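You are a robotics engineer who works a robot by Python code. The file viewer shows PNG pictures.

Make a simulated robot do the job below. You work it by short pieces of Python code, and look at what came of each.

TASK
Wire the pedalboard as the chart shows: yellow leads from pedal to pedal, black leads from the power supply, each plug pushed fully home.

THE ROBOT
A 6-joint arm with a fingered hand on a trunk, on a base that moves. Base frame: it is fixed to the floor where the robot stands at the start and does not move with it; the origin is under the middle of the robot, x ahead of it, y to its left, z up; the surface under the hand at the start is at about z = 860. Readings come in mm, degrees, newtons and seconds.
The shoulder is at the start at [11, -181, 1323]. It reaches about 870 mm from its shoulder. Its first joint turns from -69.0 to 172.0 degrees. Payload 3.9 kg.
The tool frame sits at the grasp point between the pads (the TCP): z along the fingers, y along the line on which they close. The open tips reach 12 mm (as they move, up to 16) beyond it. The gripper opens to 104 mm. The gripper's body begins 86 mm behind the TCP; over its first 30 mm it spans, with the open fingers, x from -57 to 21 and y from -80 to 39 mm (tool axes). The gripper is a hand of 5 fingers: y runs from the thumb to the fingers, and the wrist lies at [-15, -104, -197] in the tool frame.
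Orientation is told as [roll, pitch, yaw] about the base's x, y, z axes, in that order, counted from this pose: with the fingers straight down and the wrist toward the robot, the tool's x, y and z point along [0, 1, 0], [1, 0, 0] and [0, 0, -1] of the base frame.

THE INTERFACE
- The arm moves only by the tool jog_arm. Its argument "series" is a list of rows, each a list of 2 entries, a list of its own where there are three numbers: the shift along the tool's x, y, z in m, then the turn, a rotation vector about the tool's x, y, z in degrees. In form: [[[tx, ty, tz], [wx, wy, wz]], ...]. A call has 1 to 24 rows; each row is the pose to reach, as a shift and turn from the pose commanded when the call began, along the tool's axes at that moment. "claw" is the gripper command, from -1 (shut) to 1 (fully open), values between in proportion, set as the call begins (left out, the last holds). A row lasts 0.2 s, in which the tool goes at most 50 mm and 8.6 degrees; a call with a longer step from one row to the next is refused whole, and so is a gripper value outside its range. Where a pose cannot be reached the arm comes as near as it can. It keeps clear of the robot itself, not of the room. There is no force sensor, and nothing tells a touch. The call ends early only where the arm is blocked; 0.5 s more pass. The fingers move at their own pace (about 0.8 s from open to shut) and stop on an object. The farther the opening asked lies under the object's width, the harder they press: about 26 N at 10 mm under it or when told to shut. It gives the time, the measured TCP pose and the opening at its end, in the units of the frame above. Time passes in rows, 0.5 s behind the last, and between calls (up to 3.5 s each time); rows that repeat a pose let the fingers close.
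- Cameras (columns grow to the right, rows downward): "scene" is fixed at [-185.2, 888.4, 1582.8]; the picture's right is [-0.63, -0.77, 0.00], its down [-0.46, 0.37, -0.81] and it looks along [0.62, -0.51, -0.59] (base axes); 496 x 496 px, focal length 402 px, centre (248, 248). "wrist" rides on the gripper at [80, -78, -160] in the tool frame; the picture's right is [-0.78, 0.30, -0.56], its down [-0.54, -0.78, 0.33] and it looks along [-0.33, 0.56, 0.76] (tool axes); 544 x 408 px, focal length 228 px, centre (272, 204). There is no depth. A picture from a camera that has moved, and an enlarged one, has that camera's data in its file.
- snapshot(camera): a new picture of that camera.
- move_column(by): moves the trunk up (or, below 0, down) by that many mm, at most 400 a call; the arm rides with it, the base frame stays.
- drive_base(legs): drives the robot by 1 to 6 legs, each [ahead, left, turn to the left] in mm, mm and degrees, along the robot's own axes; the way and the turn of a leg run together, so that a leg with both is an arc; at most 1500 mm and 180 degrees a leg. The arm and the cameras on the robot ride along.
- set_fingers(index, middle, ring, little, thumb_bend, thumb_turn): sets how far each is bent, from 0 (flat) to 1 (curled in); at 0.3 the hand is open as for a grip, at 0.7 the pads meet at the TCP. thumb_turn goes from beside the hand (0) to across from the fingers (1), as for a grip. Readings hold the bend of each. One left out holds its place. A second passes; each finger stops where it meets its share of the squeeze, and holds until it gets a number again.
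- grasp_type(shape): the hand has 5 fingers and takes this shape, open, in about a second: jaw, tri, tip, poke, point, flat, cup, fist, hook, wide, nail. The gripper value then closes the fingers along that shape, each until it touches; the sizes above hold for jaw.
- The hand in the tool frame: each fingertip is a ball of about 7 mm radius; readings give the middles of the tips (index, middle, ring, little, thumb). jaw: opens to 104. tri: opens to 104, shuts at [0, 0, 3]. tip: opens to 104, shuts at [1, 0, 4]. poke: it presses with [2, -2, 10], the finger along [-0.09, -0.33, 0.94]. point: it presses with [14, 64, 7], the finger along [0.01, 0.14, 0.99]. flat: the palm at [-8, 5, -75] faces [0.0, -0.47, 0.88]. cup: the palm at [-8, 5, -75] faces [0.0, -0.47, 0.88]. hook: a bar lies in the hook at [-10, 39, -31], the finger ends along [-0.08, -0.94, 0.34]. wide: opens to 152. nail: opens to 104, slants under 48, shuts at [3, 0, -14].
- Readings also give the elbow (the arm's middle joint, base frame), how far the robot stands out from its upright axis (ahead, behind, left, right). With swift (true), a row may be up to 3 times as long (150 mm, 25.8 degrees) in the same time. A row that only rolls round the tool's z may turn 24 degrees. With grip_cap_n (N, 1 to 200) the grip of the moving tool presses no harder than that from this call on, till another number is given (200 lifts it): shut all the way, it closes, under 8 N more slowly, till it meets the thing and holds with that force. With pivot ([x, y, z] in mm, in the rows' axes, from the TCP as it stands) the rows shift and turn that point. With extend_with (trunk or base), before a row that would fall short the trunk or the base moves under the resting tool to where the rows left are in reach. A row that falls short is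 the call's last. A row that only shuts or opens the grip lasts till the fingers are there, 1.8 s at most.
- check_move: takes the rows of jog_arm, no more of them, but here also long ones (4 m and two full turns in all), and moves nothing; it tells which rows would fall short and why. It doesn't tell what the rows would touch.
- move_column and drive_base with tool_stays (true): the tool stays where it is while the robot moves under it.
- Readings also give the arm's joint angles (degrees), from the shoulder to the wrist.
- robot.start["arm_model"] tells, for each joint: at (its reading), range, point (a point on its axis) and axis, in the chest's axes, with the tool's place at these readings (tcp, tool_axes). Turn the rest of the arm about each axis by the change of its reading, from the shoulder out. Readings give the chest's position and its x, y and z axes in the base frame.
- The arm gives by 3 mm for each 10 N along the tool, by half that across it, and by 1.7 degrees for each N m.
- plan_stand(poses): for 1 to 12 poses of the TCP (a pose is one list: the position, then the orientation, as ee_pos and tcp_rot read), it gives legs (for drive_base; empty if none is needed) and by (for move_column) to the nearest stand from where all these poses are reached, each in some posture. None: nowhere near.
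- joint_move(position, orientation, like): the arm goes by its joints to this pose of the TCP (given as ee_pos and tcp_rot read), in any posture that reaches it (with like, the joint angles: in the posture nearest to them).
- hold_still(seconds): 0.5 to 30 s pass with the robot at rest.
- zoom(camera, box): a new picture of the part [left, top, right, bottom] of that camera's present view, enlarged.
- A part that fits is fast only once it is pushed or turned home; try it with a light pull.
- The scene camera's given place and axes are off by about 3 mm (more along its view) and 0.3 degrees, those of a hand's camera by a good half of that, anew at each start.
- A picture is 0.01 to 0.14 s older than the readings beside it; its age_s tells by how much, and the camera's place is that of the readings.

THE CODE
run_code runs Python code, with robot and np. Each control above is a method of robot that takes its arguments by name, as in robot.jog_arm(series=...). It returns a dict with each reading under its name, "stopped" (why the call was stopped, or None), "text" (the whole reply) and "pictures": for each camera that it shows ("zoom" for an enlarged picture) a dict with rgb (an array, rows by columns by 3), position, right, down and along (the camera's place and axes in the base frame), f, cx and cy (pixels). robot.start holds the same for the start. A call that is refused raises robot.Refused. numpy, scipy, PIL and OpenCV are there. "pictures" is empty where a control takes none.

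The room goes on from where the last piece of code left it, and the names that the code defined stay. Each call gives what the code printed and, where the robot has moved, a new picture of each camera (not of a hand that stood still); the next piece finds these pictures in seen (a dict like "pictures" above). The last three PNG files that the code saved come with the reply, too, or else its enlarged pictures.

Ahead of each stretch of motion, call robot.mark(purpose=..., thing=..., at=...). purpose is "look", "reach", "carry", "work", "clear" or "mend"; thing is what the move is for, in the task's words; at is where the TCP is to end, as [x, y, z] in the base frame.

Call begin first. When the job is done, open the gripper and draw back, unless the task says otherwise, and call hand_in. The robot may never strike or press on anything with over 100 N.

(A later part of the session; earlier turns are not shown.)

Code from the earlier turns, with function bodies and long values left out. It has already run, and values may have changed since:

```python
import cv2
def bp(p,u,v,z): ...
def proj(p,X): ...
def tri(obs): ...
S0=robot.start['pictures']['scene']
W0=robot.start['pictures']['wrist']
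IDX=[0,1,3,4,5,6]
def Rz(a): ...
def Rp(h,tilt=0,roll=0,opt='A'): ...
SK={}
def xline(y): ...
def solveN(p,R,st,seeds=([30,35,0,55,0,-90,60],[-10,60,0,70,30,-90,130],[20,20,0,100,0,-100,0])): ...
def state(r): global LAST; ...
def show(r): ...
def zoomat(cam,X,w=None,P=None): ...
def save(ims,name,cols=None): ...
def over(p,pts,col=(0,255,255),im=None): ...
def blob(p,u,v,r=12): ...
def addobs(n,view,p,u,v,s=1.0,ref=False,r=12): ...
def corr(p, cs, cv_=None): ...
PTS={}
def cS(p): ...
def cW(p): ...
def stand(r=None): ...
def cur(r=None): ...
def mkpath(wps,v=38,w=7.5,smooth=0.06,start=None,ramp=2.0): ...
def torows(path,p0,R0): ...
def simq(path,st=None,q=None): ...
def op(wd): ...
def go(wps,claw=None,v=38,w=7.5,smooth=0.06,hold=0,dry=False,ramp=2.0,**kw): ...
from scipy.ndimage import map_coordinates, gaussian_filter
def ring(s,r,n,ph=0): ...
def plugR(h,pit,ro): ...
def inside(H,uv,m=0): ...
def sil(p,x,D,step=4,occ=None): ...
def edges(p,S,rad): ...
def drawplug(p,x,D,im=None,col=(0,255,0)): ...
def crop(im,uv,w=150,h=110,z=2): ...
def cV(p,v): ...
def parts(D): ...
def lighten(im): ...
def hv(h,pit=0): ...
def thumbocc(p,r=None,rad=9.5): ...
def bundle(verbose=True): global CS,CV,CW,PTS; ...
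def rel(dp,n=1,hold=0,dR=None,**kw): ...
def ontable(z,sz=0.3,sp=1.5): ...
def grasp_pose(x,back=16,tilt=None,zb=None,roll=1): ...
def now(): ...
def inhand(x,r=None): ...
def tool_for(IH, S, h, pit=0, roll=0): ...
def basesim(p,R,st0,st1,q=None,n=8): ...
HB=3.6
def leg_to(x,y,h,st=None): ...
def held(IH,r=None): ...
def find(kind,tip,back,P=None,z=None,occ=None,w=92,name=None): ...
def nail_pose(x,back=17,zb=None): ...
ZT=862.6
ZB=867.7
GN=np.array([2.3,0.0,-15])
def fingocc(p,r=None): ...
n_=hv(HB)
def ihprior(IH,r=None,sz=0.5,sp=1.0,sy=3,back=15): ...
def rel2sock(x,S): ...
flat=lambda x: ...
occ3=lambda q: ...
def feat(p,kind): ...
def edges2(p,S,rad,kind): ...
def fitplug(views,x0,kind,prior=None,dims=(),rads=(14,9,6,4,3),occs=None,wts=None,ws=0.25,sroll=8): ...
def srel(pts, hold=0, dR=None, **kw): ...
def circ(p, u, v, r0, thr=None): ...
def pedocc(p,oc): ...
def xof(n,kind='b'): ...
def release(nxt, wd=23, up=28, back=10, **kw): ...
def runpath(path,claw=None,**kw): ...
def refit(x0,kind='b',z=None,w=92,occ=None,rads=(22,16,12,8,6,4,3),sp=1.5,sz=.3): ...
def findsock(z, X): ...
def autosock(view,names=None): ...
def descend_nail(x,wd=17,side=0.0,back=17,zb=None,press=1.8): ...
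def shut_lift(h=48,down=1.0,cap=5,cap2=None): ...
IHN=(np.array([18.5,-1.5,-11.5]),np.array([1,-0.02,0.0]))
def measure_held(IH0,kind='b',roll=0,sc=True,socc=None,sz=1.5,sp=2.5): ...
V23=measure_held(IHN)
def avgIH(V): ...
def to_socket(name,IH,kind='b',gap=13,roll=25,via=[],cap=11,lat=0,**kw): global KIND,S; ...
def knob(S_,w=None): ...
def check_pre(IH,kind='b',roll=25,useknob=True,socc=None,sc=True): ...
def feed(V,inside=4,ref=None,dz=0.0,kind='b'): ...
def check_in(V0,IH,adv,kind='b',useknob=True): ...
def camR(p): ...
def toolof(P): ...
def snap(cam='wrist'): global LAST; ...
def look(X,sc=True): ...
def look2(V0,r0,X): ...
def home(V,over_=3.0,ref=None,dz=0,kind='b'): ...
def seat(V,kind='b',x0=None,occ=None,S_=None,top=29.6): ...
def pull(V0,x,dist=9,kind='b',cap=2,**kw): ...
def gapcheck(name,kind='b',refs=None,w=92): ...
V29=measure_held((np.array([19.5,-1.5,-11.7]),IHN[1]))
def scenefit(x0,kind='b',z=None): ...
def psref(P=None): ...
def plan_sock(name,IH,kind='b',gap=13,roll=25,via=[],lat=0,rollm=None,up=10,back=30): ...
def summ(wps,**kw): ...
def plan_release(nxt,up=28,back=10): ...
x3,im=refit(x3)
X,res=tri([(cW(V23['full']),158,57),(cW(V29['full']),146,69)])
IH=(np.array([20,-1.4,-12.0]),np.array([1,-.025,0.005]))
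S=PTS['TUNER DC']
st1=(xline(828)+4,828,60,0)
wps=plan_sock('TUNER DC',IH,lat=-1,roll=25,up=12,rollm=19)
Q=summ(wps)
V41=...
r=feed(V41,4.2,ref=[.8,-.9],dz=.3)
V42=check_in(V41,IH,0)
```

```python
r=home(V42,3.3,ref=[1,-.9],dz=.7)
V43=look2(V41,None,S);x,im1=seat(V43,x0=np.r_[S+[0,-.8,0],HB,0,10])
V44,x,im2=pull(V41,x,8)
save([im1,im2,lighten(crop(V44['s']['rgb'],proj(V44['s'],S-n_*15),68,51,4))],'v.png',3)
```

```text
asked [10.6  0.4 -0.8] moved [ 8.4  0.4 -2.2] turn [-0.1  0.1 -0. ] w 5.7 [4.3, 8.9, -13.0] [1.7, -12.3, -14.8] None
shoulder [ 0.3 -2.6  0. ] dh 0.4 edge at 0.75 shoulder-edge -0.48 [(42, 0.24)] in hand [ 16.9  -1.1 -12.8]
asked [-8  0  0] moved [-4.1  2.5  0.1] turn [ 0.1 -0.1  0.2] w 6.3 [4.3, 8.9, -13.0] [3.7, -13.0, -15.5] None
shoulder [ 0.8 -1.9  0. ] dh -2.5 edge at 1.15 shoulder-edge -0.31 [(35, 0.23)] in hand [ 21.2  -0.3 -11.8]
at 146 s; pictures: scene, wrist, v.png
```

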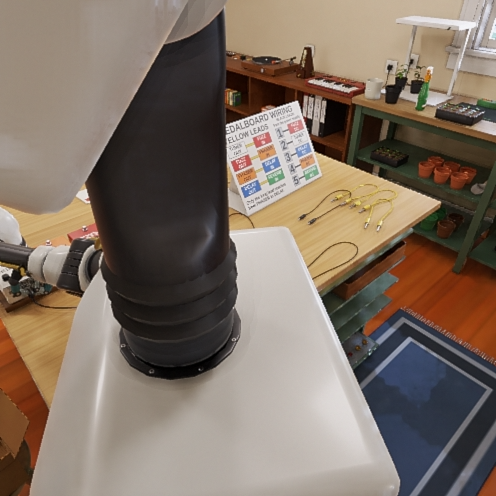

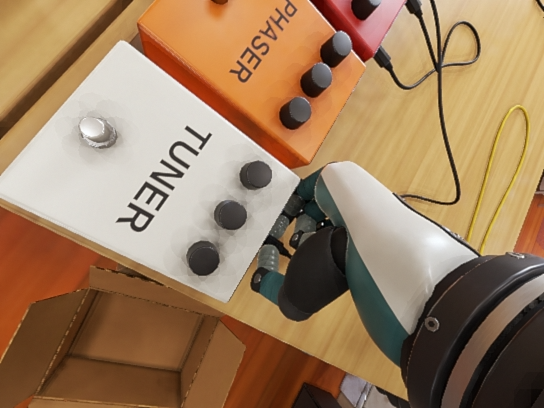

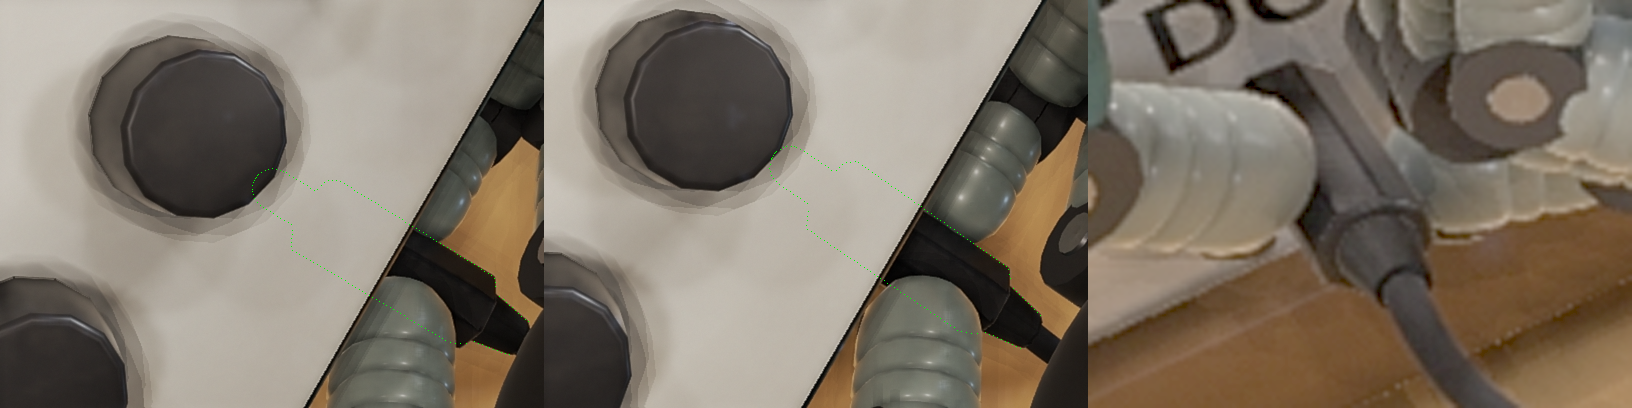

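```python
x10,im=scenefit(np.r_[545.5,25,ZB,98,0,0]);x9,im2=scenefit(np.r_[584,33,ZB,99,0,0])
pg,Rg=nail_pose(x10);YB=-75;st1=(xline(YB)+4,YB,59,0)
def relpose(p,R,st1,st0=None):
    # the pose to take at the present stand so that the ride to st1 ends at (p,R)
    st0=st0 or stand();Q=Rz(st0[2]-st1[2]);return np.r_[st0[:2],0]+Q@(np.array(p)-np.r_[st1[:2],0]),Q@R
ph,Rh=relpose(pg+[0,0,55],Rg,st1)
robot.mark(purpose='clear',thing='black plug in TUNER DC',at=ph.tolist())
p,R=cur();nxt=[(p+[-48,12,50],Rp(22,0,12)),(ph,Rh)]
Q=summ(plan_release(nxt))
r=release(nxt,wd=22)
robot.mark(purpose='reach',thing='black lead plug',at=pg.tolist())
r=show(robot.drive_base(legs=[leg_to(*st1[:3])]))
snap();snap('scene');x10,im=refit(x10);x9,im2=refit(x9)
save([im,im2],'v.png')
```

```text
scene fit [543.5  28.6 867.7  99.9  -0.1  -4.4] [-2.   3.6 -0.   1.9] [(50, 0.33)]
scene fit [583.1  35.2 867.7  99.6   0.1  -4.5] [-0.9  2.2 -0.   0.6] [(50, 0.31)]
18 min [ -16.2   34.5    0.    50.7   -0.  -108.1   65.2    0. ] max [ 29.4  46.9   0.  119.4  29.1 -82.5 120.1   0. ] step 8.02038847955044
t 150.9 stopped None pos [503.2, 916.2, 908.7] rot [-0.2, -0.2, 10.9] w 23.0 q [-15.7, 33.0, 0.0, 118.9, -1.4, -82.2, 64.0] base [-34.6, 825.2, 59.7] trunk [-425.0, 32.0]
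t 157.8 stopped None pos [546.7, 3.5, 909.2] rot [-0.1, -0.1, 10.1] w 23.0 q [-15.6, 33.0, 0.0, 118.9, -1.4, -82.2, 64.0] base [8.1, -80.7, 59.2] trunk [-425.0, 32.0]
plug [544.   27.2 867.7  99.2  -0.8  -5.9] moved [ 0.5 -1.4  0.  -0.7] [(162, 0.17)]
plug [583.9  33.7 867.7  99.2  -0.   -0.3] moved [ 0.8 -1.5 -0.  -0.4] [(160, 0.28)]
at 158 s; pictures: scene, wrist, v.png
```

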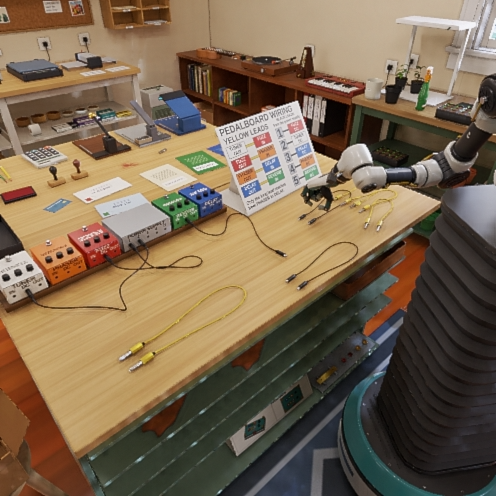

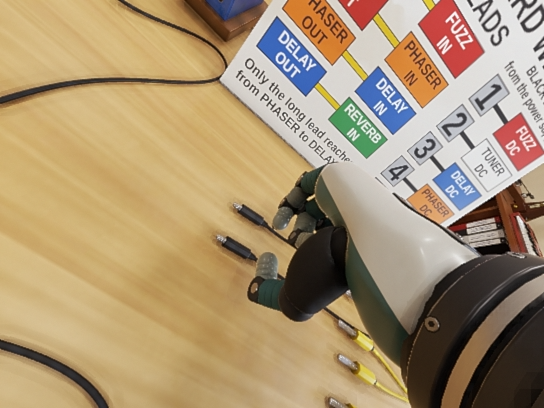

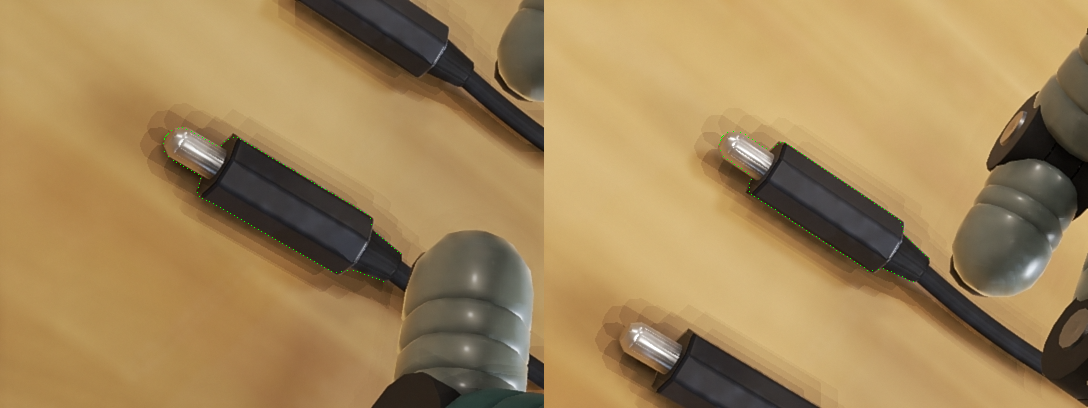

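```python
pg=descend_nail(x10,17,1.2,back=18,press=2.6)
shut_lift(down=.5,cap2=9)
robot.mark(purpose='carry',thing='black lead plug',at=[758,253,892])
V45=measure_held((np.array([20,-1.5,-12]),IHN[1]))
IH=(np.array([20,-1.5,-12.0]),np.array([1,-.02,0.005]))
S=PTS['DELAY DC'];st1=(xline(268)+4,268,59,0)
w1=[tool_for(IH,(560,10,1010),92,10,0),tool_for(IH,(640,-40,1020),52,24,5)]
Q=summ(w1)
```

```text
t 159.8 stopped None pos [545.6, 6.9, 854.0] rot [0.0, 0.0, 9.2] w 17.1 q [-14.2, 25.2, 0.0, 109.0, -7.8, -73.7, 61.7] base [8.0, -80.7, 59.2] trunk [-425.0, 32.0]
tips [4.0, 15.8, -13.9] [2.4, -16.8, -15.6]
err [ 0.   0.5 -1.6]
t 161.3 stopped None pos [545.4, 6.4, 853.8] rot [0.1, 0.0, 9.1] w 8.2 q [-14.3, 25.3, 0.0, 109.0, -7.8, -73.7, 61.8] base [8.0, -80.7, 59.2] trunk [-425.0, 32.0]
tips [4.0, 10.2, -13.6] [3.5, -11.8, -15.4]
t 163.3 stopped None pos [544.7, 6.6, 901.5] rot [0.0, 0.0, 9.1] w 6.5 q [-14.4, 30.4, 0.0, 117.0, -3.4, -81.8, 63.1] base [8.0, -80.7, 59.2] trunk [-425.0, 32.0]
[2.6, 10.2, -12.7] [3.5, -11.8, -15.4]
wrist only (array([ 19.948,  -0.637, -12.028]), array([ 1.   , -0.017,  0.001])) [(105, 0.43)]
both (array([ 20.271,  -0.893, -12.585]), array([ 1.   , -0.004,  0.021])) [(109, 0.4), (31, 0.23)]
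11 min [-31.5  34.    0.  119.7  -0.7 -92.5  67.1   0. ] max [-16.5  67.6   0.  132.4  24.4 -77.  136.7  73.9] step 26.760214378505083
at 163 s; pictures: scene, wrist, v.png
```

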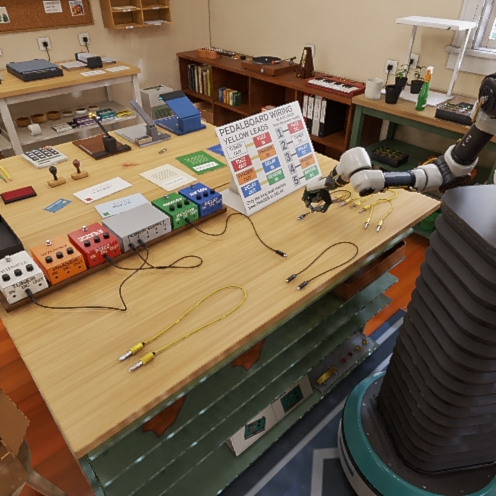

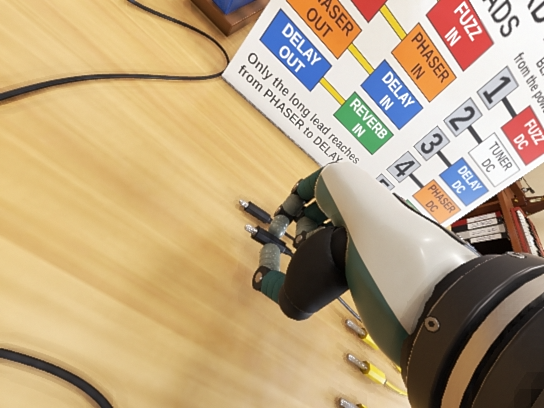

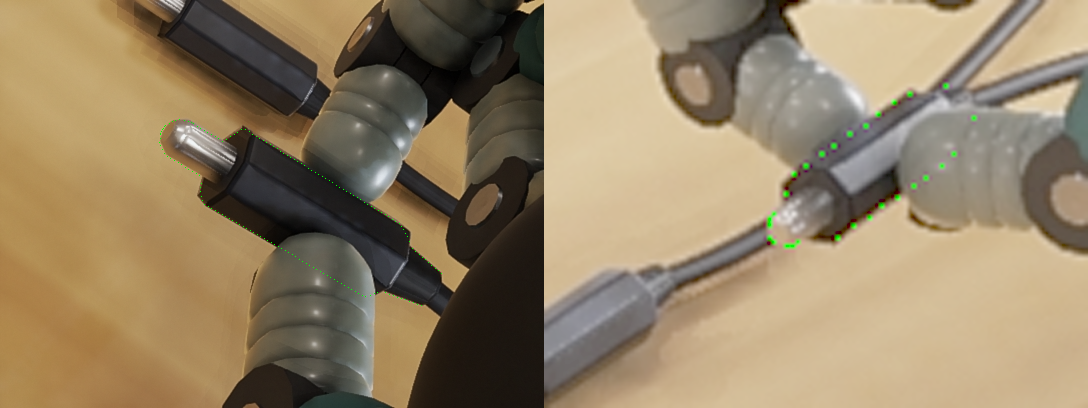

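```python
for z in (980,1020):
  for X,Y in ((620,20),(650,0),(680,-20),(680,20),(650,50)):
    o=[]
    for h,pit in ((90,0),(70,0),(70,12),(50,10)):
        q=solveN(*tool_for(IH,(X,Y,z),h,pit,0),stand());o.append('-' if q is None else '%d/%d/%d'%(q[1],q[3],q[5]))
    print(z,X,Y,o)
```

```text
980 620 20 ['47/114/-90', '34/109/-105', '43/115/-93', '29/107/-109']
980 650 0 ['58/111/-82', '42/106/-101', '53/113/-86', '36/105/-106']
980 680 -20 ['68/107/-73', '49/103/-96', '64/109/-77', '43/103/-101']
980 680 20 ['48/102/-84', '38/97/-98', '46/104/-87', '34/96/-102']
980 650 50 ['39/104/-90', '29/98/-102', '36/106/-92', '26/97/-105']
1020 620 20 ['56/119/-93', '37/113/-111', '50/120/-97', '-']
1020 650 0 ['-', '47/111/-106', '72/119/-83', '40/110/-111']
1020 680 -20 ['-', '55/108/-99', '-', '49/107/-106']
1020 680 20 ['54/107/-88', '41/101/-104', '52/109/-91', '36/100/-108']
1020 650 50 ['43/108/-96', '32/102/-108', '40/110/-98', '28/101/-111']
at 163 s; pictures: none, as the robot has not moved
```

```python
w1=[tool_for(IH,(565,25,995),92,2,0),tool_for(IH,(648,22,1020),72,5,0)]
Q=summ(w1)
r=go(w1,w=7)
r=show(robot.drive_base(legs=[leg_to(*st1[:3])]))
via=[tool_for(IH,(680,290,950),25,0,8)]
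wps=plan_sock('DELAY DC',IH,via=via,lat=-1,roll=24,up=11,rollm=19)
Q=summ(wps)
if Q[:,1].max()<74 and Q[:,7].max()<.3 and not r['stopped'] and r['width']>3.5:
    r=go(wps,hold=1,claw=-1,grip_cap_n=10,w=7)
    V46=check_pre(IH,roll=24)
```

```text
8 min [ -15.4   32.8    0.   111.9   -1.5 -102.2   65.6    0. ] max [  2.2  47.2   0.  124.7  11.3 -83.5  86.2   0. ] step 5.993796283497382
t 165.5 stopped None pos [645.2, 5.6, 1005.9] rot [5.3, 0.0, -18.9] w 6.5 q [4.0, 43.1, 0.0, 110.7, 7.7, -102.1, 83.9] base [8.0, -80.7, 59.2] trunk [-425.0, 32.0]
tips [2.6, 10.2, -12.7] [3.5, -11.8, -15.4]
t 168.5 stopped None pos [627.9, 349.1, 1005.2] rot [5.2, -0.1, -19.1] w 6.6 q [4.0, 43.0, 0.0, 110.7, 7.6, -102.2, 83.8] base [-14.2, 264.3, 58.8] trunk [-425.0, 32.0]
13 min [   4.4   41.2    0.    51.     8.  -112.    84.8    0. ] max [ 27.7  46.5   0.  109.1  28.5 -95.  121.4   0. ] step 9.560099755155122
t 171.8 stopped None pos [733.7, 251.7, 889.9] rot [-0.3, 24.0, -87.5] w 6.3 q [25.6, 45.8, 0.0, 54.4, 29.2, -95.8, 121.0] base [-14.2, 264.2, 58.8] trunk [-425.0, 32.0]
tips [3.3, 8.3, -13.8] [2.2, -11.6, -15.1]
in hand (array([ 20.051,  -1.35 , -12.005]), array([ 0.999, -0.045,  0.005])) [(126, 0.72)]
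tip rel socket (along,left,up) [-12.7  -0.2  -0.8] shoulder [-22.2  -0.5  -0.9] dh 1.6 pitch 0.5
knob offset (along,left) [ 0.8 -0.2] area mm2 214
at 172 s; pictures: scene, wrist, v.png
```

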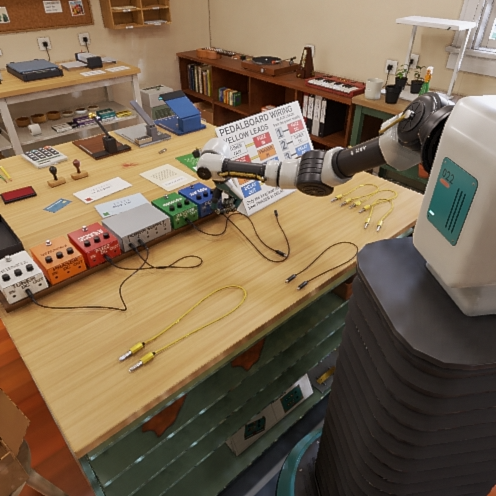

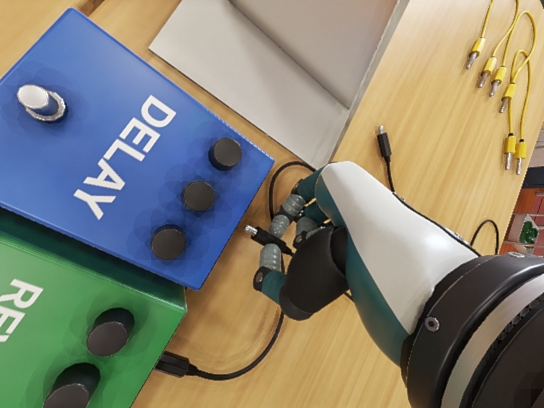

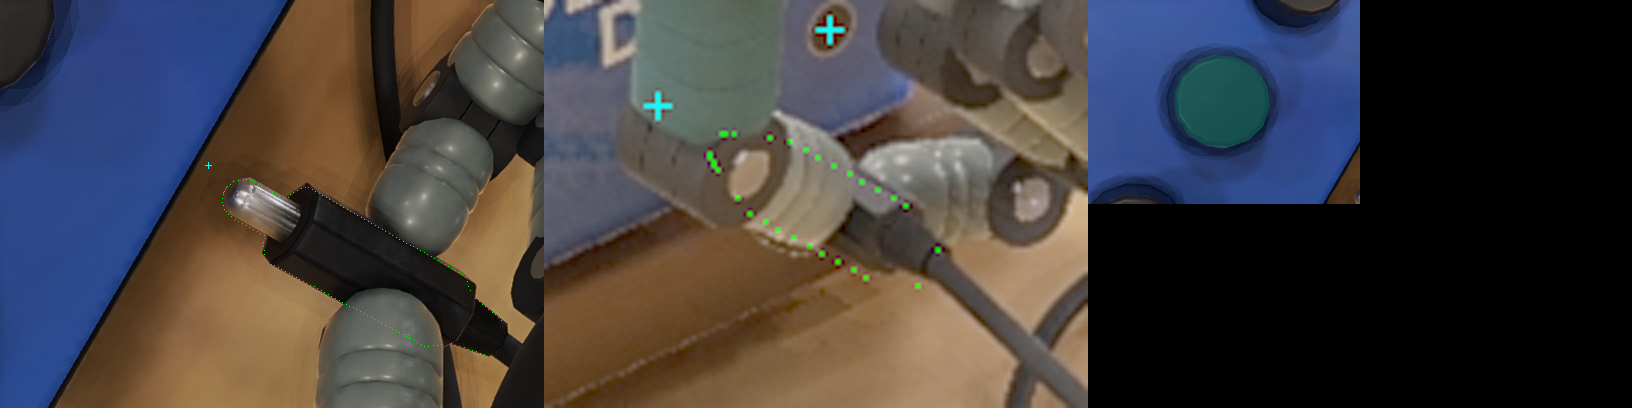

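```python
robot.mark(purpose='work',thing='black plug into DELAY DC',at=[757,252,891])
r=feed(V46,4.2,ref=[.8,-.5],dz=0)
V47=check_in(V46,IH,0)
```

```text
asked [17.7  0.5  1.1] moved [15.3 -2.   2.1] turn [ 0.   0.5 -1.8] w 6.3 [4.6, 9.5, -13.7] [0.7, -11.2, -15.9] None
shift in hand [-3.573  0.408 -0.001] dir [-0.003 -0.041 -0.   ] [(55, 0.17)]
tip rel socket (along,left,up) [-0.4 -1.8  2. ] shoulder [-10.   -2.1   1.9] dh 2.0 pitch 0.9
knob offset (along,left) [ 0.8 -0.8] area mm2 209
at 173 s; pictures: scene, wrist, v.png
```

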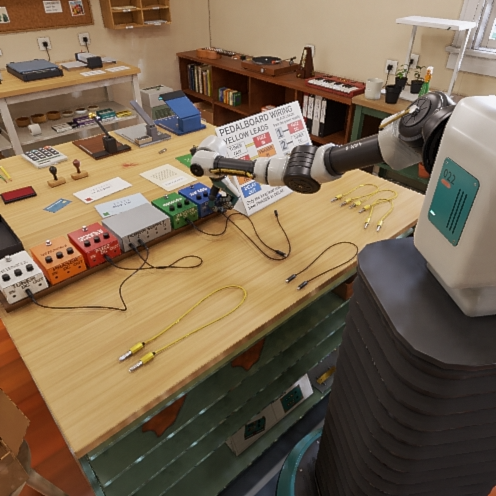

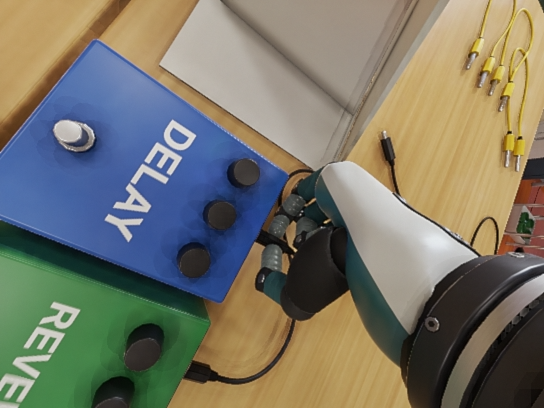

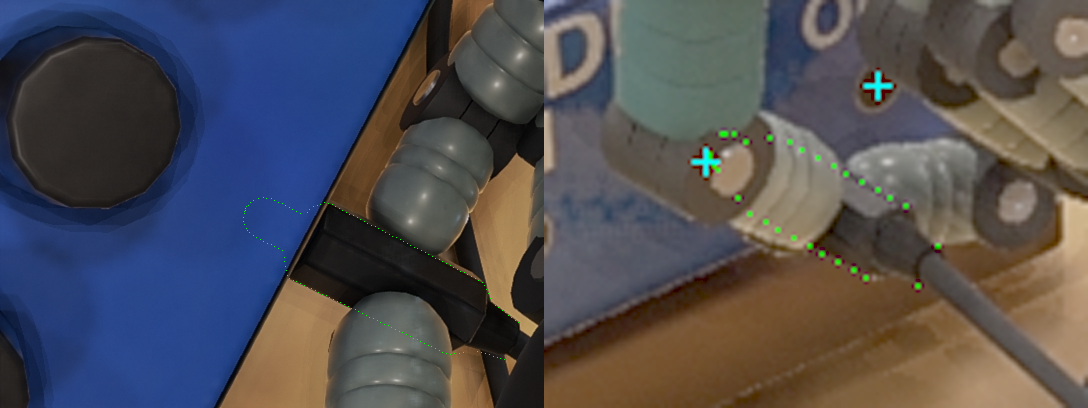

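```python
robot.mark(purpose='mend',thing='black plug into DELAY DC',at=[757,252,889])
r=srel([(-2.5,0,0),(-4,.5,-1.0),(-4,.9,-2.1),(-2.5,.9,-2.1),(-.5,.9,-2.1),(1.5,.9,-2.1),(2.8,.9,-2.1)],hold=1)
V48=check_in(V46,IH,0)
```

```text
asked [ 2.8  0.9 -2.1] moved [ 2.6  0.6 -1.5] turn [ 0.  -0.1 -0. ] w 6.3 [5.7, 9.2, -14.3] [1.8, -12.2, -15.6] None
shift in hand [-2.011  0.204  0.002] dir [-0.006 -0.077  0.   ] [(40, 0.38)]
tip rel socket (along,left,up) [ 3.  -0.6  0.8] shoulder [-6.6 -1.2  0.5] dh 3.9 pitch 1.8
knob offset (along,left) [-0.9 -1. ] area mm2 204
at 175 s; pictures: scene, wrist, v.png
```

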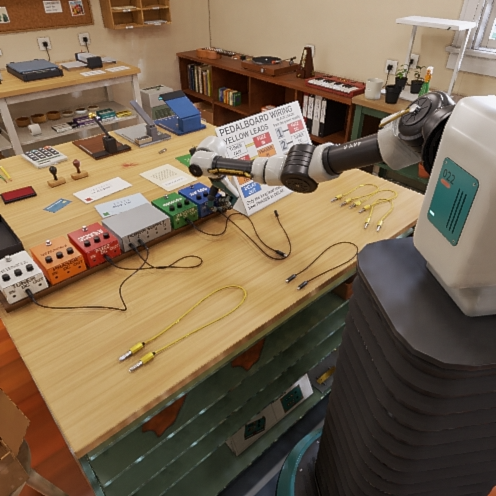

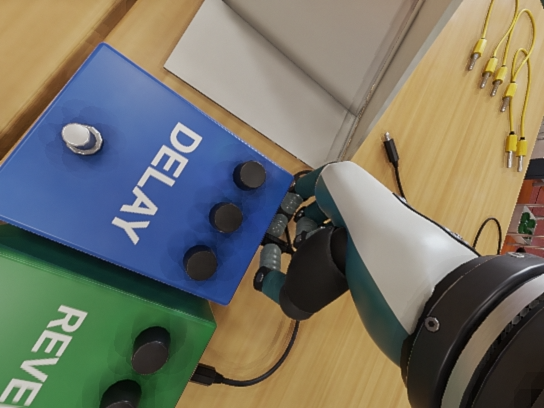

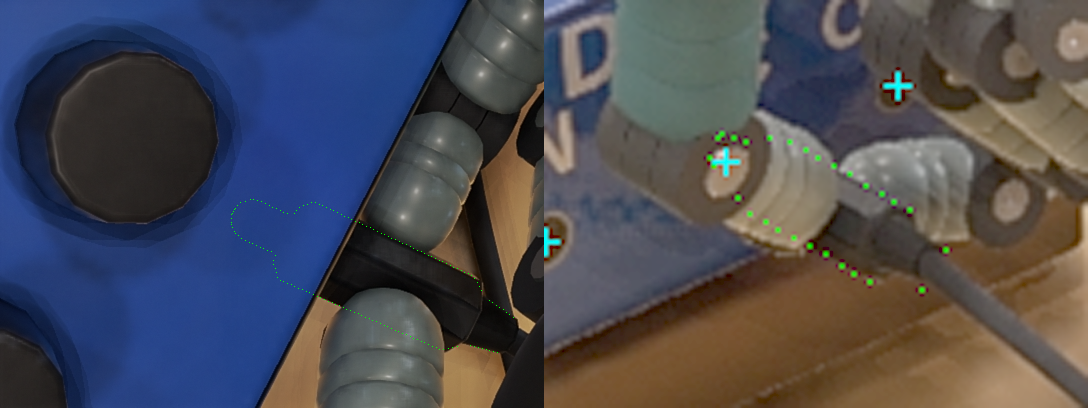

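```python
robot.mark(purpose='work',thing='black plug into DELAY DC',at=[759,252,890])
r=srel([(2.2,.2,-.2),(4.4,.3,-.3),(6.4,.3,-.3),(8.2,.3,-.3),(9.3,.3,-.3)],hold=1)
V49=look2(V46,None,S);x,im1=seat(V49,x0=np.r_[S+[0,-.8,0],HB,0,10])
V50,x,im2=pull(V46,x,8)
save([im1,im2,lighten(crop(V50['s']['rgb'],proj(V50['s'],S-n_*15),68,51,4))],'v.png',3)
```

```text
asked [ 9.3  0.3 -0.3] moved [9.2 1.6 0. ] turn [ 0.1  0.  -0. ] w 6.4 [1.9, 8.9, -14.2] [3.6, -12.3, -14.9] None
shoulder [ 0.3 -0.7  0. ] dh -0.6 edge at 0.95 shoulder-edge -0.62 [(29, 0.15)] in hand [ 13.9  -1.1 -11.7]
asked [-8  0  0] moved [-8.1 -0.5 -1.6] turn [-0.1  0.1 -0. ] w 7.7 [2.3, 10.3, -14.4] [4.2, -12.8, -15.1] None
shoulder [-0.5 -0.4 -0. ] dh -1.3 edge at -0.25 shoulder-edge -0.21 [(33, 0.2)] in hand [ 20.4  -1.8 -11.5]
at 178 s; pictures: scene, wrist, v.png
```

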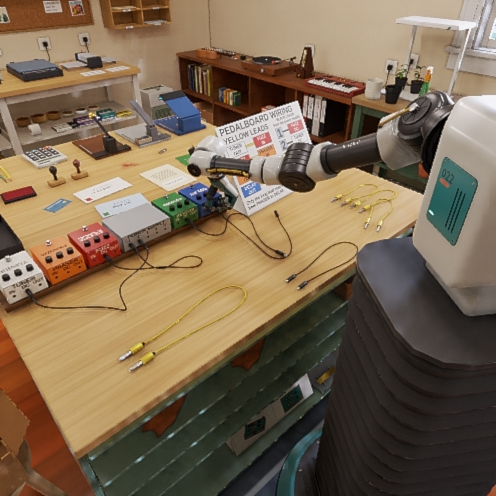

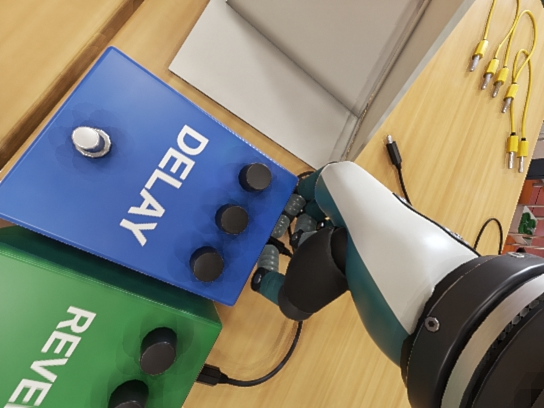

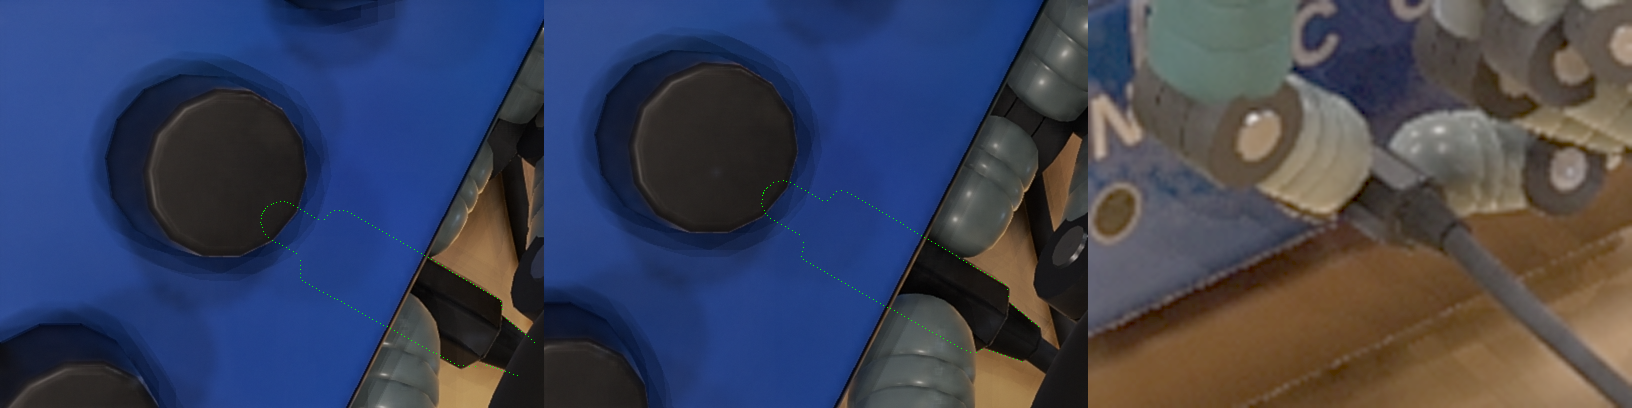

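```python
x9,im=find('b',(389,135),(400,170),occ=lambda q:False)
zc=zoomat('scene',(262,238),83)
save([im,zc],'v.png')
pg,Rg=nail_pose(x9)
for hd in (30,45,59,70):
    o=[]
    for y in (0,60,120,180,264,320):
        q=solveN(pg,Rg,(xline(y)+4,y,hd,0),seeds=([30,35,0,55,0,-90,150],[10,10,0,90,-30,-90,130],[-10,60,0,70,30,-90,160]));o.append('-' if q is None else str(q[IDX].astype(int).tolist()))
    print(hd,o)
```

```text
b [669.9  64.8 867.7 -26.5   0.4  -5.1] len 47.2 err [(121, 0.58)]
30 ['-', '-', '-', '-', '-', '-']
45 ['-', '-', '[54, 19, 12, -10, -98, 143]', '[41, 25, 32, -4, -106, 139]', '[33, 33, 39, 2, -105, 134]', '[29, 38, 38, 6, -102, 131]']
59 ['-', '[35, 30, 40, 6, -113, 150]', '-', '[14, 43, 58, 25, -114, 151]', '[0, 54, 62, 40, -107, 151]', '[-8, 59, 60, 48, -100, 150]']
70 ['-', '-', '[-1, 54, 67, 49, -112, 167]', '[-17, 64, 71, 64, -101, 169]', '[-43, 77, 71, 84, -81, 166]', '[-56, 82, 67, 94, -70, 160]']
at 178 s; pictures: v.png
```

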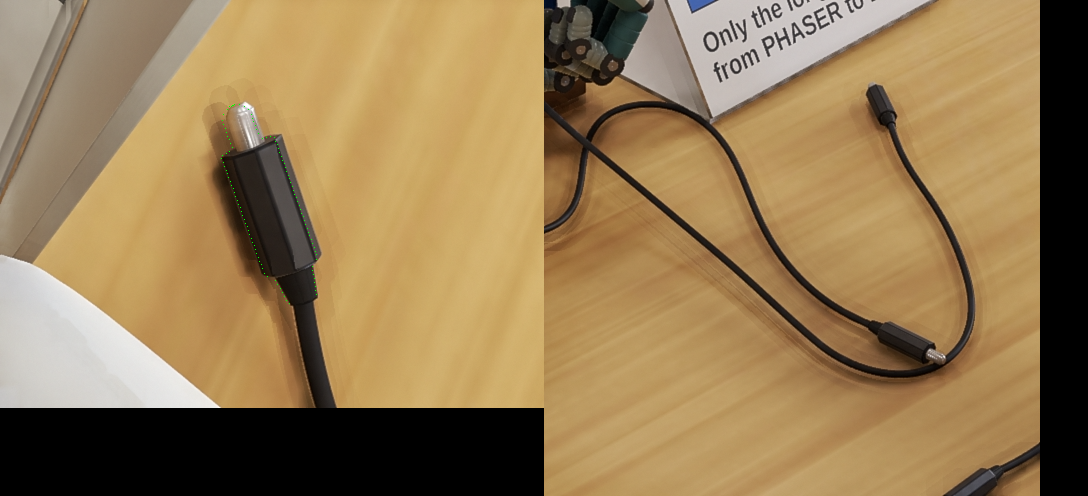

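```python
Sc=cS(S0)
cbl=bp(cS(zc),713-544,122,ZT);cbr=bp(Sc,322,177,ZT);ctr=tri([(Sc,297.3,101),(cW(W0),366,70)])[0]
ctl=ctr+(cbl-cbr);print(cbl,cbr,ctr,ctl,proj(Sc,ctl))
ce1=(cbr-cbl);cL1=np.linalg.norm(ce1);ce1/=cL1;ce2=ctl-cbl;ce2-=ce1*(ce1@ce2);cL2=np.linalg.norm(ce2);ce2/=cL2;print(cL1,cL2,np.degrees(np.arccos(ce2[2])))
def dchart(X):
    d=X-cbl;a=np.clip(d@ce1,0,cL1);b=np.clip(d@ce2,0,cL2);return np.linalg.norm(d-a*ce1-b*ce2)
HP={'cam':([84,-85,-169],28),'wrist':([-15,-104,-197],60),'mcp':([12,30,-75],13),'pip':([6,50,-33],9),'thumbIP':([2,-40,-15],10),'thumb':([2,-48,-70],22),'little':([-48,30,-45],12),'back':([0,-10,-120],28),'tips':([2,0,-5],14)}
def clear(path,extra=[]):
    o={}
    for k,(v,rr) in list(HP.items())+extra: o[k]=round(min(dchart(p+R@np.array(v,float))-rr for p,R in path))
    return o
def nail_pose(x,back=17,zb=None,tilt=0,dh=0):
    R=Rp(x[3]+dh,tilt,0);c=x[:3]-hv(x[3],x[4])*back;c[2]=ZT+8.0 if zb is None else zb
    return c-R@GN,R
for tilt,dh in ((0,0),(4,0),(4,4)):
    pg,Rg=nail_pose(x9,18,tilt=tilt,dh=dh);print(tilt,dh,clear([(pg,Rg)]))
pg,Rg=nail_pose(x9,18,tilt=3,dh=2)
p,R=cur();nxt=[(p+[-75,0,42],Rp(0,3,8)),(np.array([655,140,912.]),Rp(-18,3,0)),(pg+[0,0,36],Rg)]
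wps=plan_release(nxt,up=24,back=14);Q=summ(wps);print(clear(mkpath(wps,smooth=.04)))
```

```text
[709.7 152.2 862.6] [ 753.1 -262.8  862.6] [ 905.2 -249.5 1125.6] [ 861.9  165.5 1125.6] [215.1 128.5]
417.24710638731887 304.09557743834546 30.14629357743883
0 0 {'cam': 10, 'wrist': 58, 'mcp': 83, 'pip': 82, 'thumbIP': 33, 'thumb': 43, 'little': 116, 'back': 81, 'tips': 50}
4 0 {'cam': 20, 'wrist': 67, 'mcp': 87, 'pip': 83, 'thumbIP': 33, 'thumb': 46, 'little': 117, 'back': 86, 'tips': 50}
4 4 {'cam': 22, 'wrist': 74, 'mcp': 85, 'pip': 80, 'thumbIP': 36, 'thumb': 48, 'little': 117, 'back': 87, 'tips': 50}
11 min [  -7.7   43.7    0.    37.1   19.5 -115.   114.4    0. ] max [ 38.3  61.2   0.   76.   48.3 -91.7 158.8  15.8] step 15.124741910861708
{'cam': 37, 'wrist': 86, 'mcp': 23, 'pip': 23, 'thumbIP': 50, 'thumb': 64, 'little': 50, 'back': 36, 'tips': 58}
at 178 s; pictures: none, as the robot has not moved
```

```python
best=None
for r1 in (24,16):
  for r2 in (14,6):
    for t in (3,10):
      for X in (655,680):
        nxt=[(p+[-62,0,40],Rp(0,t,r1)),(np.array([X,140,908.]),Rp(-16,t,r2)),(pg+[0,0,30],Rg)]
        wps=plan_release(nxt,up=24,back=14);pa=mkpath(wps,smooth=.04);Q=simq(pa);c=min(clear(pa).values())
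        print(r1,r2,t,X,'j6',Q[:,5].min().round(),'j2',Q[:,1].max().round(),'j7',Q[:,6].max().round(),'err',Q[:,7].max().round(1),'clear',c)
```

```text
24 14 3 655 j6 -108.0 j2 74.0 j7 166.0 err 0.0 clear 23
24 14 3 680 j6 -108.0 j2 66.0 j7 158.0 err 0.0 clear 23
24 14 10 655 j6 -108.0 j2 77.0 j7 172.0 err 12.0 clear 23
24 14 10 680 j6 -108.0 j2 68.0 j7 166.0 err 0.0 clear 23
24 6 3 655 j6 -108.0 j2 61.0 j7 159.0 err 0.0 clear 22
24 6 3 680 j6 -110.0 j2 60.0 j7 158.0 err 0.0 clear 23
24 6 10 655 j6 -108.0 j2 62.0 j7 166.0 err 0.0 clear 22
24 6 10 680 j6 -108.0 j2 60.0 j7 159.0 err 0.0 clear 23
16 14 3 655 j6 -108.0 j2 74.0 j7 166.0 err 0.0 clear 23
16 14 3 680 j6 -108.0 j2 66.0 j7 158.0 err 0.0 clear 23
16 14 10 655 j6 -108.0 j2 75.0 j7 172.0 err 7.9 clear 22
16 14 10 680 j6 -108.0 j2 68.0 j7 167.0 err 0.0 clear 23
16 6 3 655 j6 -111.0 j2 61.0 j7 159.0 err 0.0 clear 23
16 6 3 680 j6 -110.0 j2 60.0 j7 158.0 err 0.0 clear 23
16 6 10 655 j6 -108.0 j2 62.0 j7 165.0 err 0.0 clear 22
16 6 10 680 j6 -108.0 j2 60.0 j7 159.0 err 0.0 clear 22
at 178 s; pictures: none, as the robot has not moved
```

```python
nxt=[(p+[-62,0,40],Rp(0,3,22)),(np.array([665,140,908.]),Rp(-16,3,7)),(pg+[0,0,30],Rg)]
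robot.mark(purpose='clear',thing='black plug in DELAY DC',at=(pg+[0,0,30]).tolist())
r=release(nxt,wd=21,up=24,back=14)
robot.mark(purpose='reach',thing='black lead plug',at=pg.tolist())
snap();snap('scene');x9,im=refit(x9)
save([im,zoomat('scene',cur()[0]+cur()[1]@[50,-50,-100],83)],'v.png')
```

```text
t 182.4 stopped None pos [651.5, 73.0, 884.5] rot [3.0, 0.5, -114.2] w 21.1 q [-9.0, 60.9, 0.0, 75.1, 48.7, -107.3, 160.6] base [-14.2, 264.2, 58.8] trunk [-425.0, 32.0]
plug [671.4  64.6 867.7 -28.6  -0.6  -7.8] moved [ 1.5 -0.2  0.  -2.1] [(128, 0.14)]
at 182 s; pictures: scene, wrist, v.png
```

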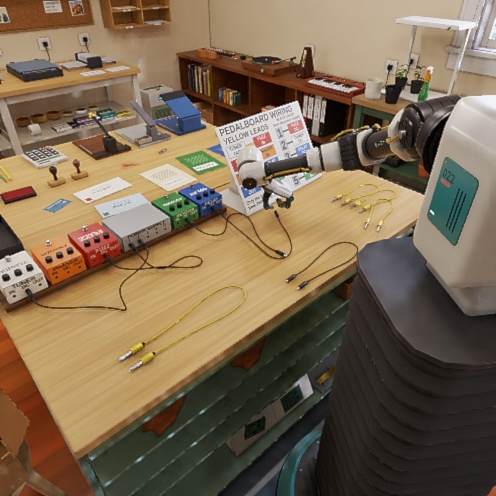

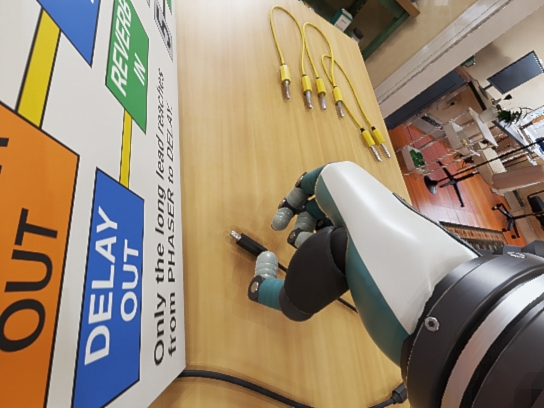

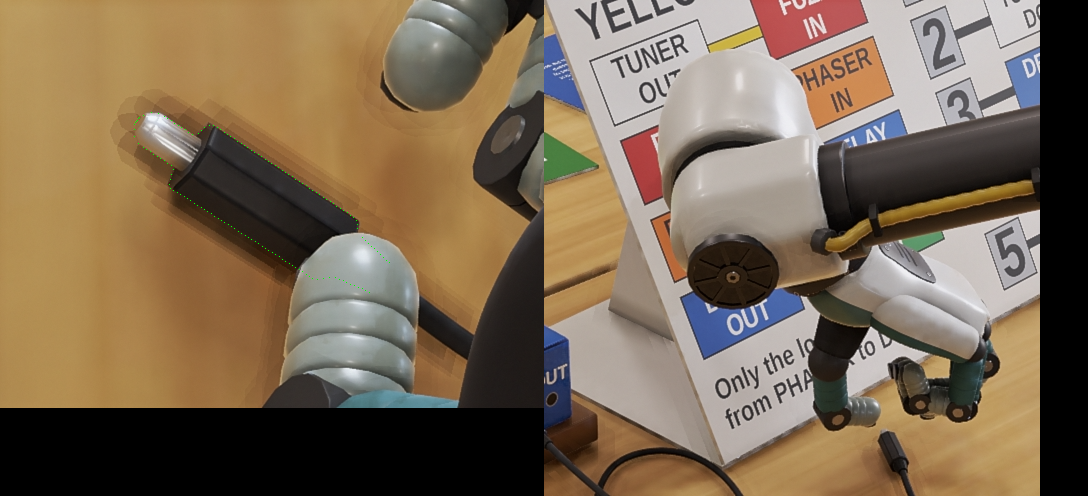

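```python
def descend_nail(x,wd=17,side=0.0,back=17,zb=None,press=1.8,tilt=0,dh=0):
    pg,Rg=nail_pose(x,back=back,zb=zb,tilt=tilt,dh=dh);pg=pg+hv(x[3]+90)*side
    p,R=cur();h=p[2]-pg[2];print(clear([(pg-[0,0,press],Rg)]))
    r=go([(pg+[0,0,min(20,h*.5)],Rg),(pg+[0,0,-press],Rg)],v=11,claw=None if wd is None else op(wd),smooth=.08)
    print('err',Rz(x[3]).T@(cur()[0]-pg));return pg
pg=descend_nail(x9,None,0.3,back=18,press=2.4,tilt=3,dh=1.5)
shut_lift(down=.3,cap2=9)
robot.mark(purpose='carry',thing='black lead plug',at=[743,494,892])
V51=measure_held((np.array([20,-1.5,-12]),IHN[1]),socc=lambda q:False)
```

```text
{'cam': 14, 'wrist': 61, 'mcp': 83, 'pip': 81, 'thumbIP': 31, 'thumb': 42, 'little': 114, 'back': 82, 'tips': 48}
t 183.8 stopped None pos [653.6, 74.3, 854.6] rot [2.8, -0.3, -117.4] w 21.1 q [0.5, 53.0, 0.0, 63.9, 37.7, -107.9, 155.4] base [-14.2, 264.2, 58.8] trunk [-425.0, 32.0]
tips [3.1, 18.0, -14.6] [3.2, -17.8, -15.3]
err [-0.8 -0.2 -0.9]
t 185.2 stopped None pos [653.7, 74.3, 854.7] rot [2.8, -0.3, -117.4] w 7.0 q [0.4, 53.1, 0.0, 64.0, 37.8, -107.9, 155.4] base [-14.2, 264.2, 58.8] trunk [-425.0, 32.0]
tips [2.7, 9.4, -14.1] [2.1, -12.5, -15.6]
t 186.9 stopped None pos [654.3, 73.4, 902.4] rot [2.9, -0.4, -117.4] w 5.2 q [-8.1, 63.1, 0.0, 75.3, 52.0, -110.3, 162.9] base [-14.2, 264.2, 58.8] trunk [-425.0, 32.0]
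[5.3, 9.2, -12.7] [3.1, -11.6, -16.3]
wrist only (array([ 20.13 ,  -3.424, -12.003]), array([ 0.995, -0.101,  0.001])) [(125, 0.24)]
both (array([ 19.968,  -3.121, -11.37 ]), array([ 0.996, -0.091,  0.021])) [(125, 0.32), (23, 0.63)]
at 187 s; pictures: scene, wrist, v.png
```

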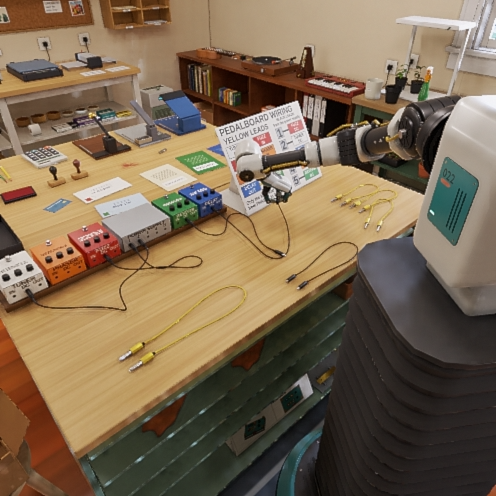

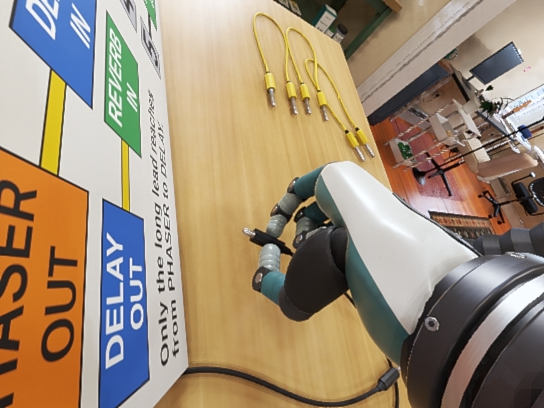

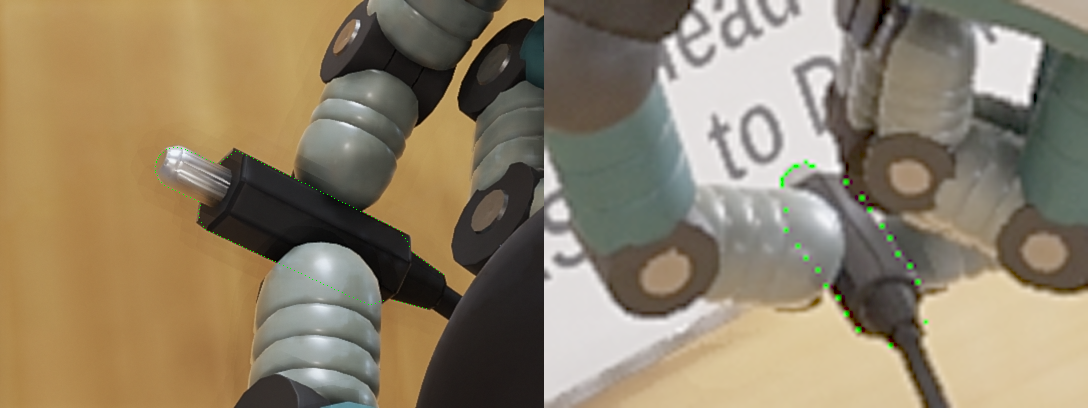

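```python
IH=(np.array([20,-2.0,-11.8]),np.array([1,-.04,0.008]))
S=PTS['3'];st1=(xline(520)+4,520,59,0)
for z in (970,1000):
  for roll in (10,20):
    for pit in (0,12):
        w1=[tool_for(IH,(675,150,z-30),-10,pit*.6+2,roll*.5),tool_for(IH,(675,250,z),8,pit,roll)]
        pa=mkpath(w1,w=7);Q=simq(pa);print(z,roll,pit,'j6',Q[:,5].min().round(),'j2',Q[:,1].max().round(),'j7',Q[:,6].max().round(),'err',Q[:,7].max().round(1),'clear',min(clear(pa).values()))
```

```text
970 10 0 j6 -115.0 j2 62.0 j7 160.0 err 23.3 clear 40
970 10 12 j6 -111.0 j2 63.0 j7 163.0 err 0.0 clear 42
970 20 0 j6 -110.0 j2 70.0 j7 162.0 err 0.0 clear 41
970 20 12 j6 -110.0 j2 77.0 j7 170.0 err 0.0 clear 42
1000 10 0 j6 -115.0 j2 67.0 j7 161.0 err 41.6 clear 41
1000 10 12 j6 -113.0 j2 72.0 j7 168.0 err 0.0 clear 43
1000 20 0 j6 -110.0 j2 106.0 j7 167.0 err 0.5 clear 42
1000 20 12 j6 -110.0 j2 87.0 j7 172.0 err 43.0 clear 43
at 187 s; pictures: none, as the robot has not moved
```

```python
def check_pre(IH,kind='b',roll=25,useknob=True,socc=None,sc=True):
    xg=held(IH);xg[5]=roll*.4
    V=look(xg[:3]+n_*(3 if kind=='b' else 6),sc)
    w=cW(V['a']);oc=fingocc(w)
    x,D,sd,e=fitplug([w],xg,kind,occs=[oc],prior=ihprior(IH,sz=.15,sp=.4),rads=(20,14,10,6,4,3),sroll=15)
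    with np.printoptions(precision=3): print('in hand',inhand(x),e,'reading minus picture pose',Rz(HB).T@(np.array(LAST['ee_read'])-LAST['ee_pos']))
    V['t'],V['sh']=rel2sock(x,S);V['x']=x
    ims=[over(w,[S+[0,0,29.6]],im=drawplug(w,x,D))]
    if sc:
        s=cS(V['s']);ims.append(lighten(crop(over(s,[PTS[k] for k in SK],im=drawplug(s,x,D)),proj(s,x[:3]-n_*18),45,34,6)))
        ray_=w['position']-x[:3];ray_/=ray_[2];F=feat(s,kind);so=socc or fingocc(s);sc_=[]
        for dz in np.arange(-3,3.1,.25):
            Sx=sil(s,np.r_[x[:3]+ray_*dz,x[3:]],D,1.5,so);Sx=Sx[Sx[:,0]>0]
            f=lambda t:np.array([map_coordinates(F[int(k[0])],[[k[5]+t*k[7]-.5],[k[4]+t*k[6]-.5]],order=1)[0] for k in Sx])
            sc_.append((f(-1)-f(1)).mean() if len(Sx)>5 else 0)
        sc_=np.array(sc_);V['dz']=np.arange(-3,3.1,.25)[sc_.argmax()];print('scene says the plug is higher by',V['dz'],np.round(sc_[::2]*100).astype(int))
    if useknob: V['k'],im=knob(S);ims.append(cv2.resize(im,None,fx=.5,fy=.5))
    save(ims,'v.png');return V
w1=[tool_for(IH,(675,150,958),-10,8,6),tool_for(IH,(675,250,988),8,11,12)]
Q=summ(w1)
r=go(w1,w=7)
r=show(robot.drive_base(legs=[leg_to(*st1[:3])]))
wps=plan_sock('3',IH,lat=-.8,roll=27,up=20,rollm=22)
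Q=summ(wps)
if Q[:,1].max()<76 and Q[:,7].max()<.3 and not r['stopped'] and r['width']>3.5:
    r=go(wps,hold=1,claw=-1,grip_cap_n=10,w=7,v=26)
    V52=check_pre(IH,roll=27,useknob=False);k=psref()
```

```text
8 min [ -13.3   59.1    0.    75.2   37.6 -110.2  149.8    0. ] max [  -1.7   69.4    0.   100.2   54.4 -105.4  165.7    0. ] step 7.068064398128996
t 189.0 stopped None pos [657.4, 248.5, 974.8] rot [11.3, 12.2, -82.0] w 5.0 q [-2.2, 59.0, 0.0, 101.9, 37.5, -110.6, 151.1] base [-14.2, 264.2, 58.8] trunk [-425.0, 32.0]
tips [4.1, 7.5, -13.2] [3.2, -13.5, -14.7]
t 191.3 stopped None pos [648.6, 503.1, 975.0] rot [11.3, 12.2, -81.9] w 5.0 q [-2.3, 59.2, 0.0, 101.7, 37.6, -110.5, 151.2] base [-18.6, 518.6, 59.2] trunk [-425.0, 32.0]
6 min [  -4.6   50.8    0.    60.    39.7 -106.9  124.8    0. ] max [ 18.1  62.4   0.  100.7  43.6 -94.6 151.9   0. ] step 11.811286384486095
t 194.2 stopped None pos [719.3, 498.0, 890.9] rot [-1.0, 26.7, -89.0] w 5.5 q [19.3, 49.8, 0.0, 59.8, 38.0, -95.0, 124.7] base [-18.6, 518.7, 59.2] trunk [-425.0, 32.0]
tips [4.0, 8.5, -14.4] [3.2, -13.5, -14.7]
in hand (array([ 20.418,  -3.606, -11.799]), array([ 0.997, -0.075,  0.009])) [(124, 0.63)] reading minus picture pose [0.442 0.894 0.529]
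tip rel socket (along,left,up) [-11.9   3.4   0.3] shoulder [-21.5   3.1   0.2] dh 1.8 pitch 0.7
scene says the plug is higher by -1.25 [ -1   1   4   6   7   3  -2  -6 -10  -7  -3   0   1]
supply left side offset 0.05 0.03
at 194 s; pictures: scene, wrist, v.png
```

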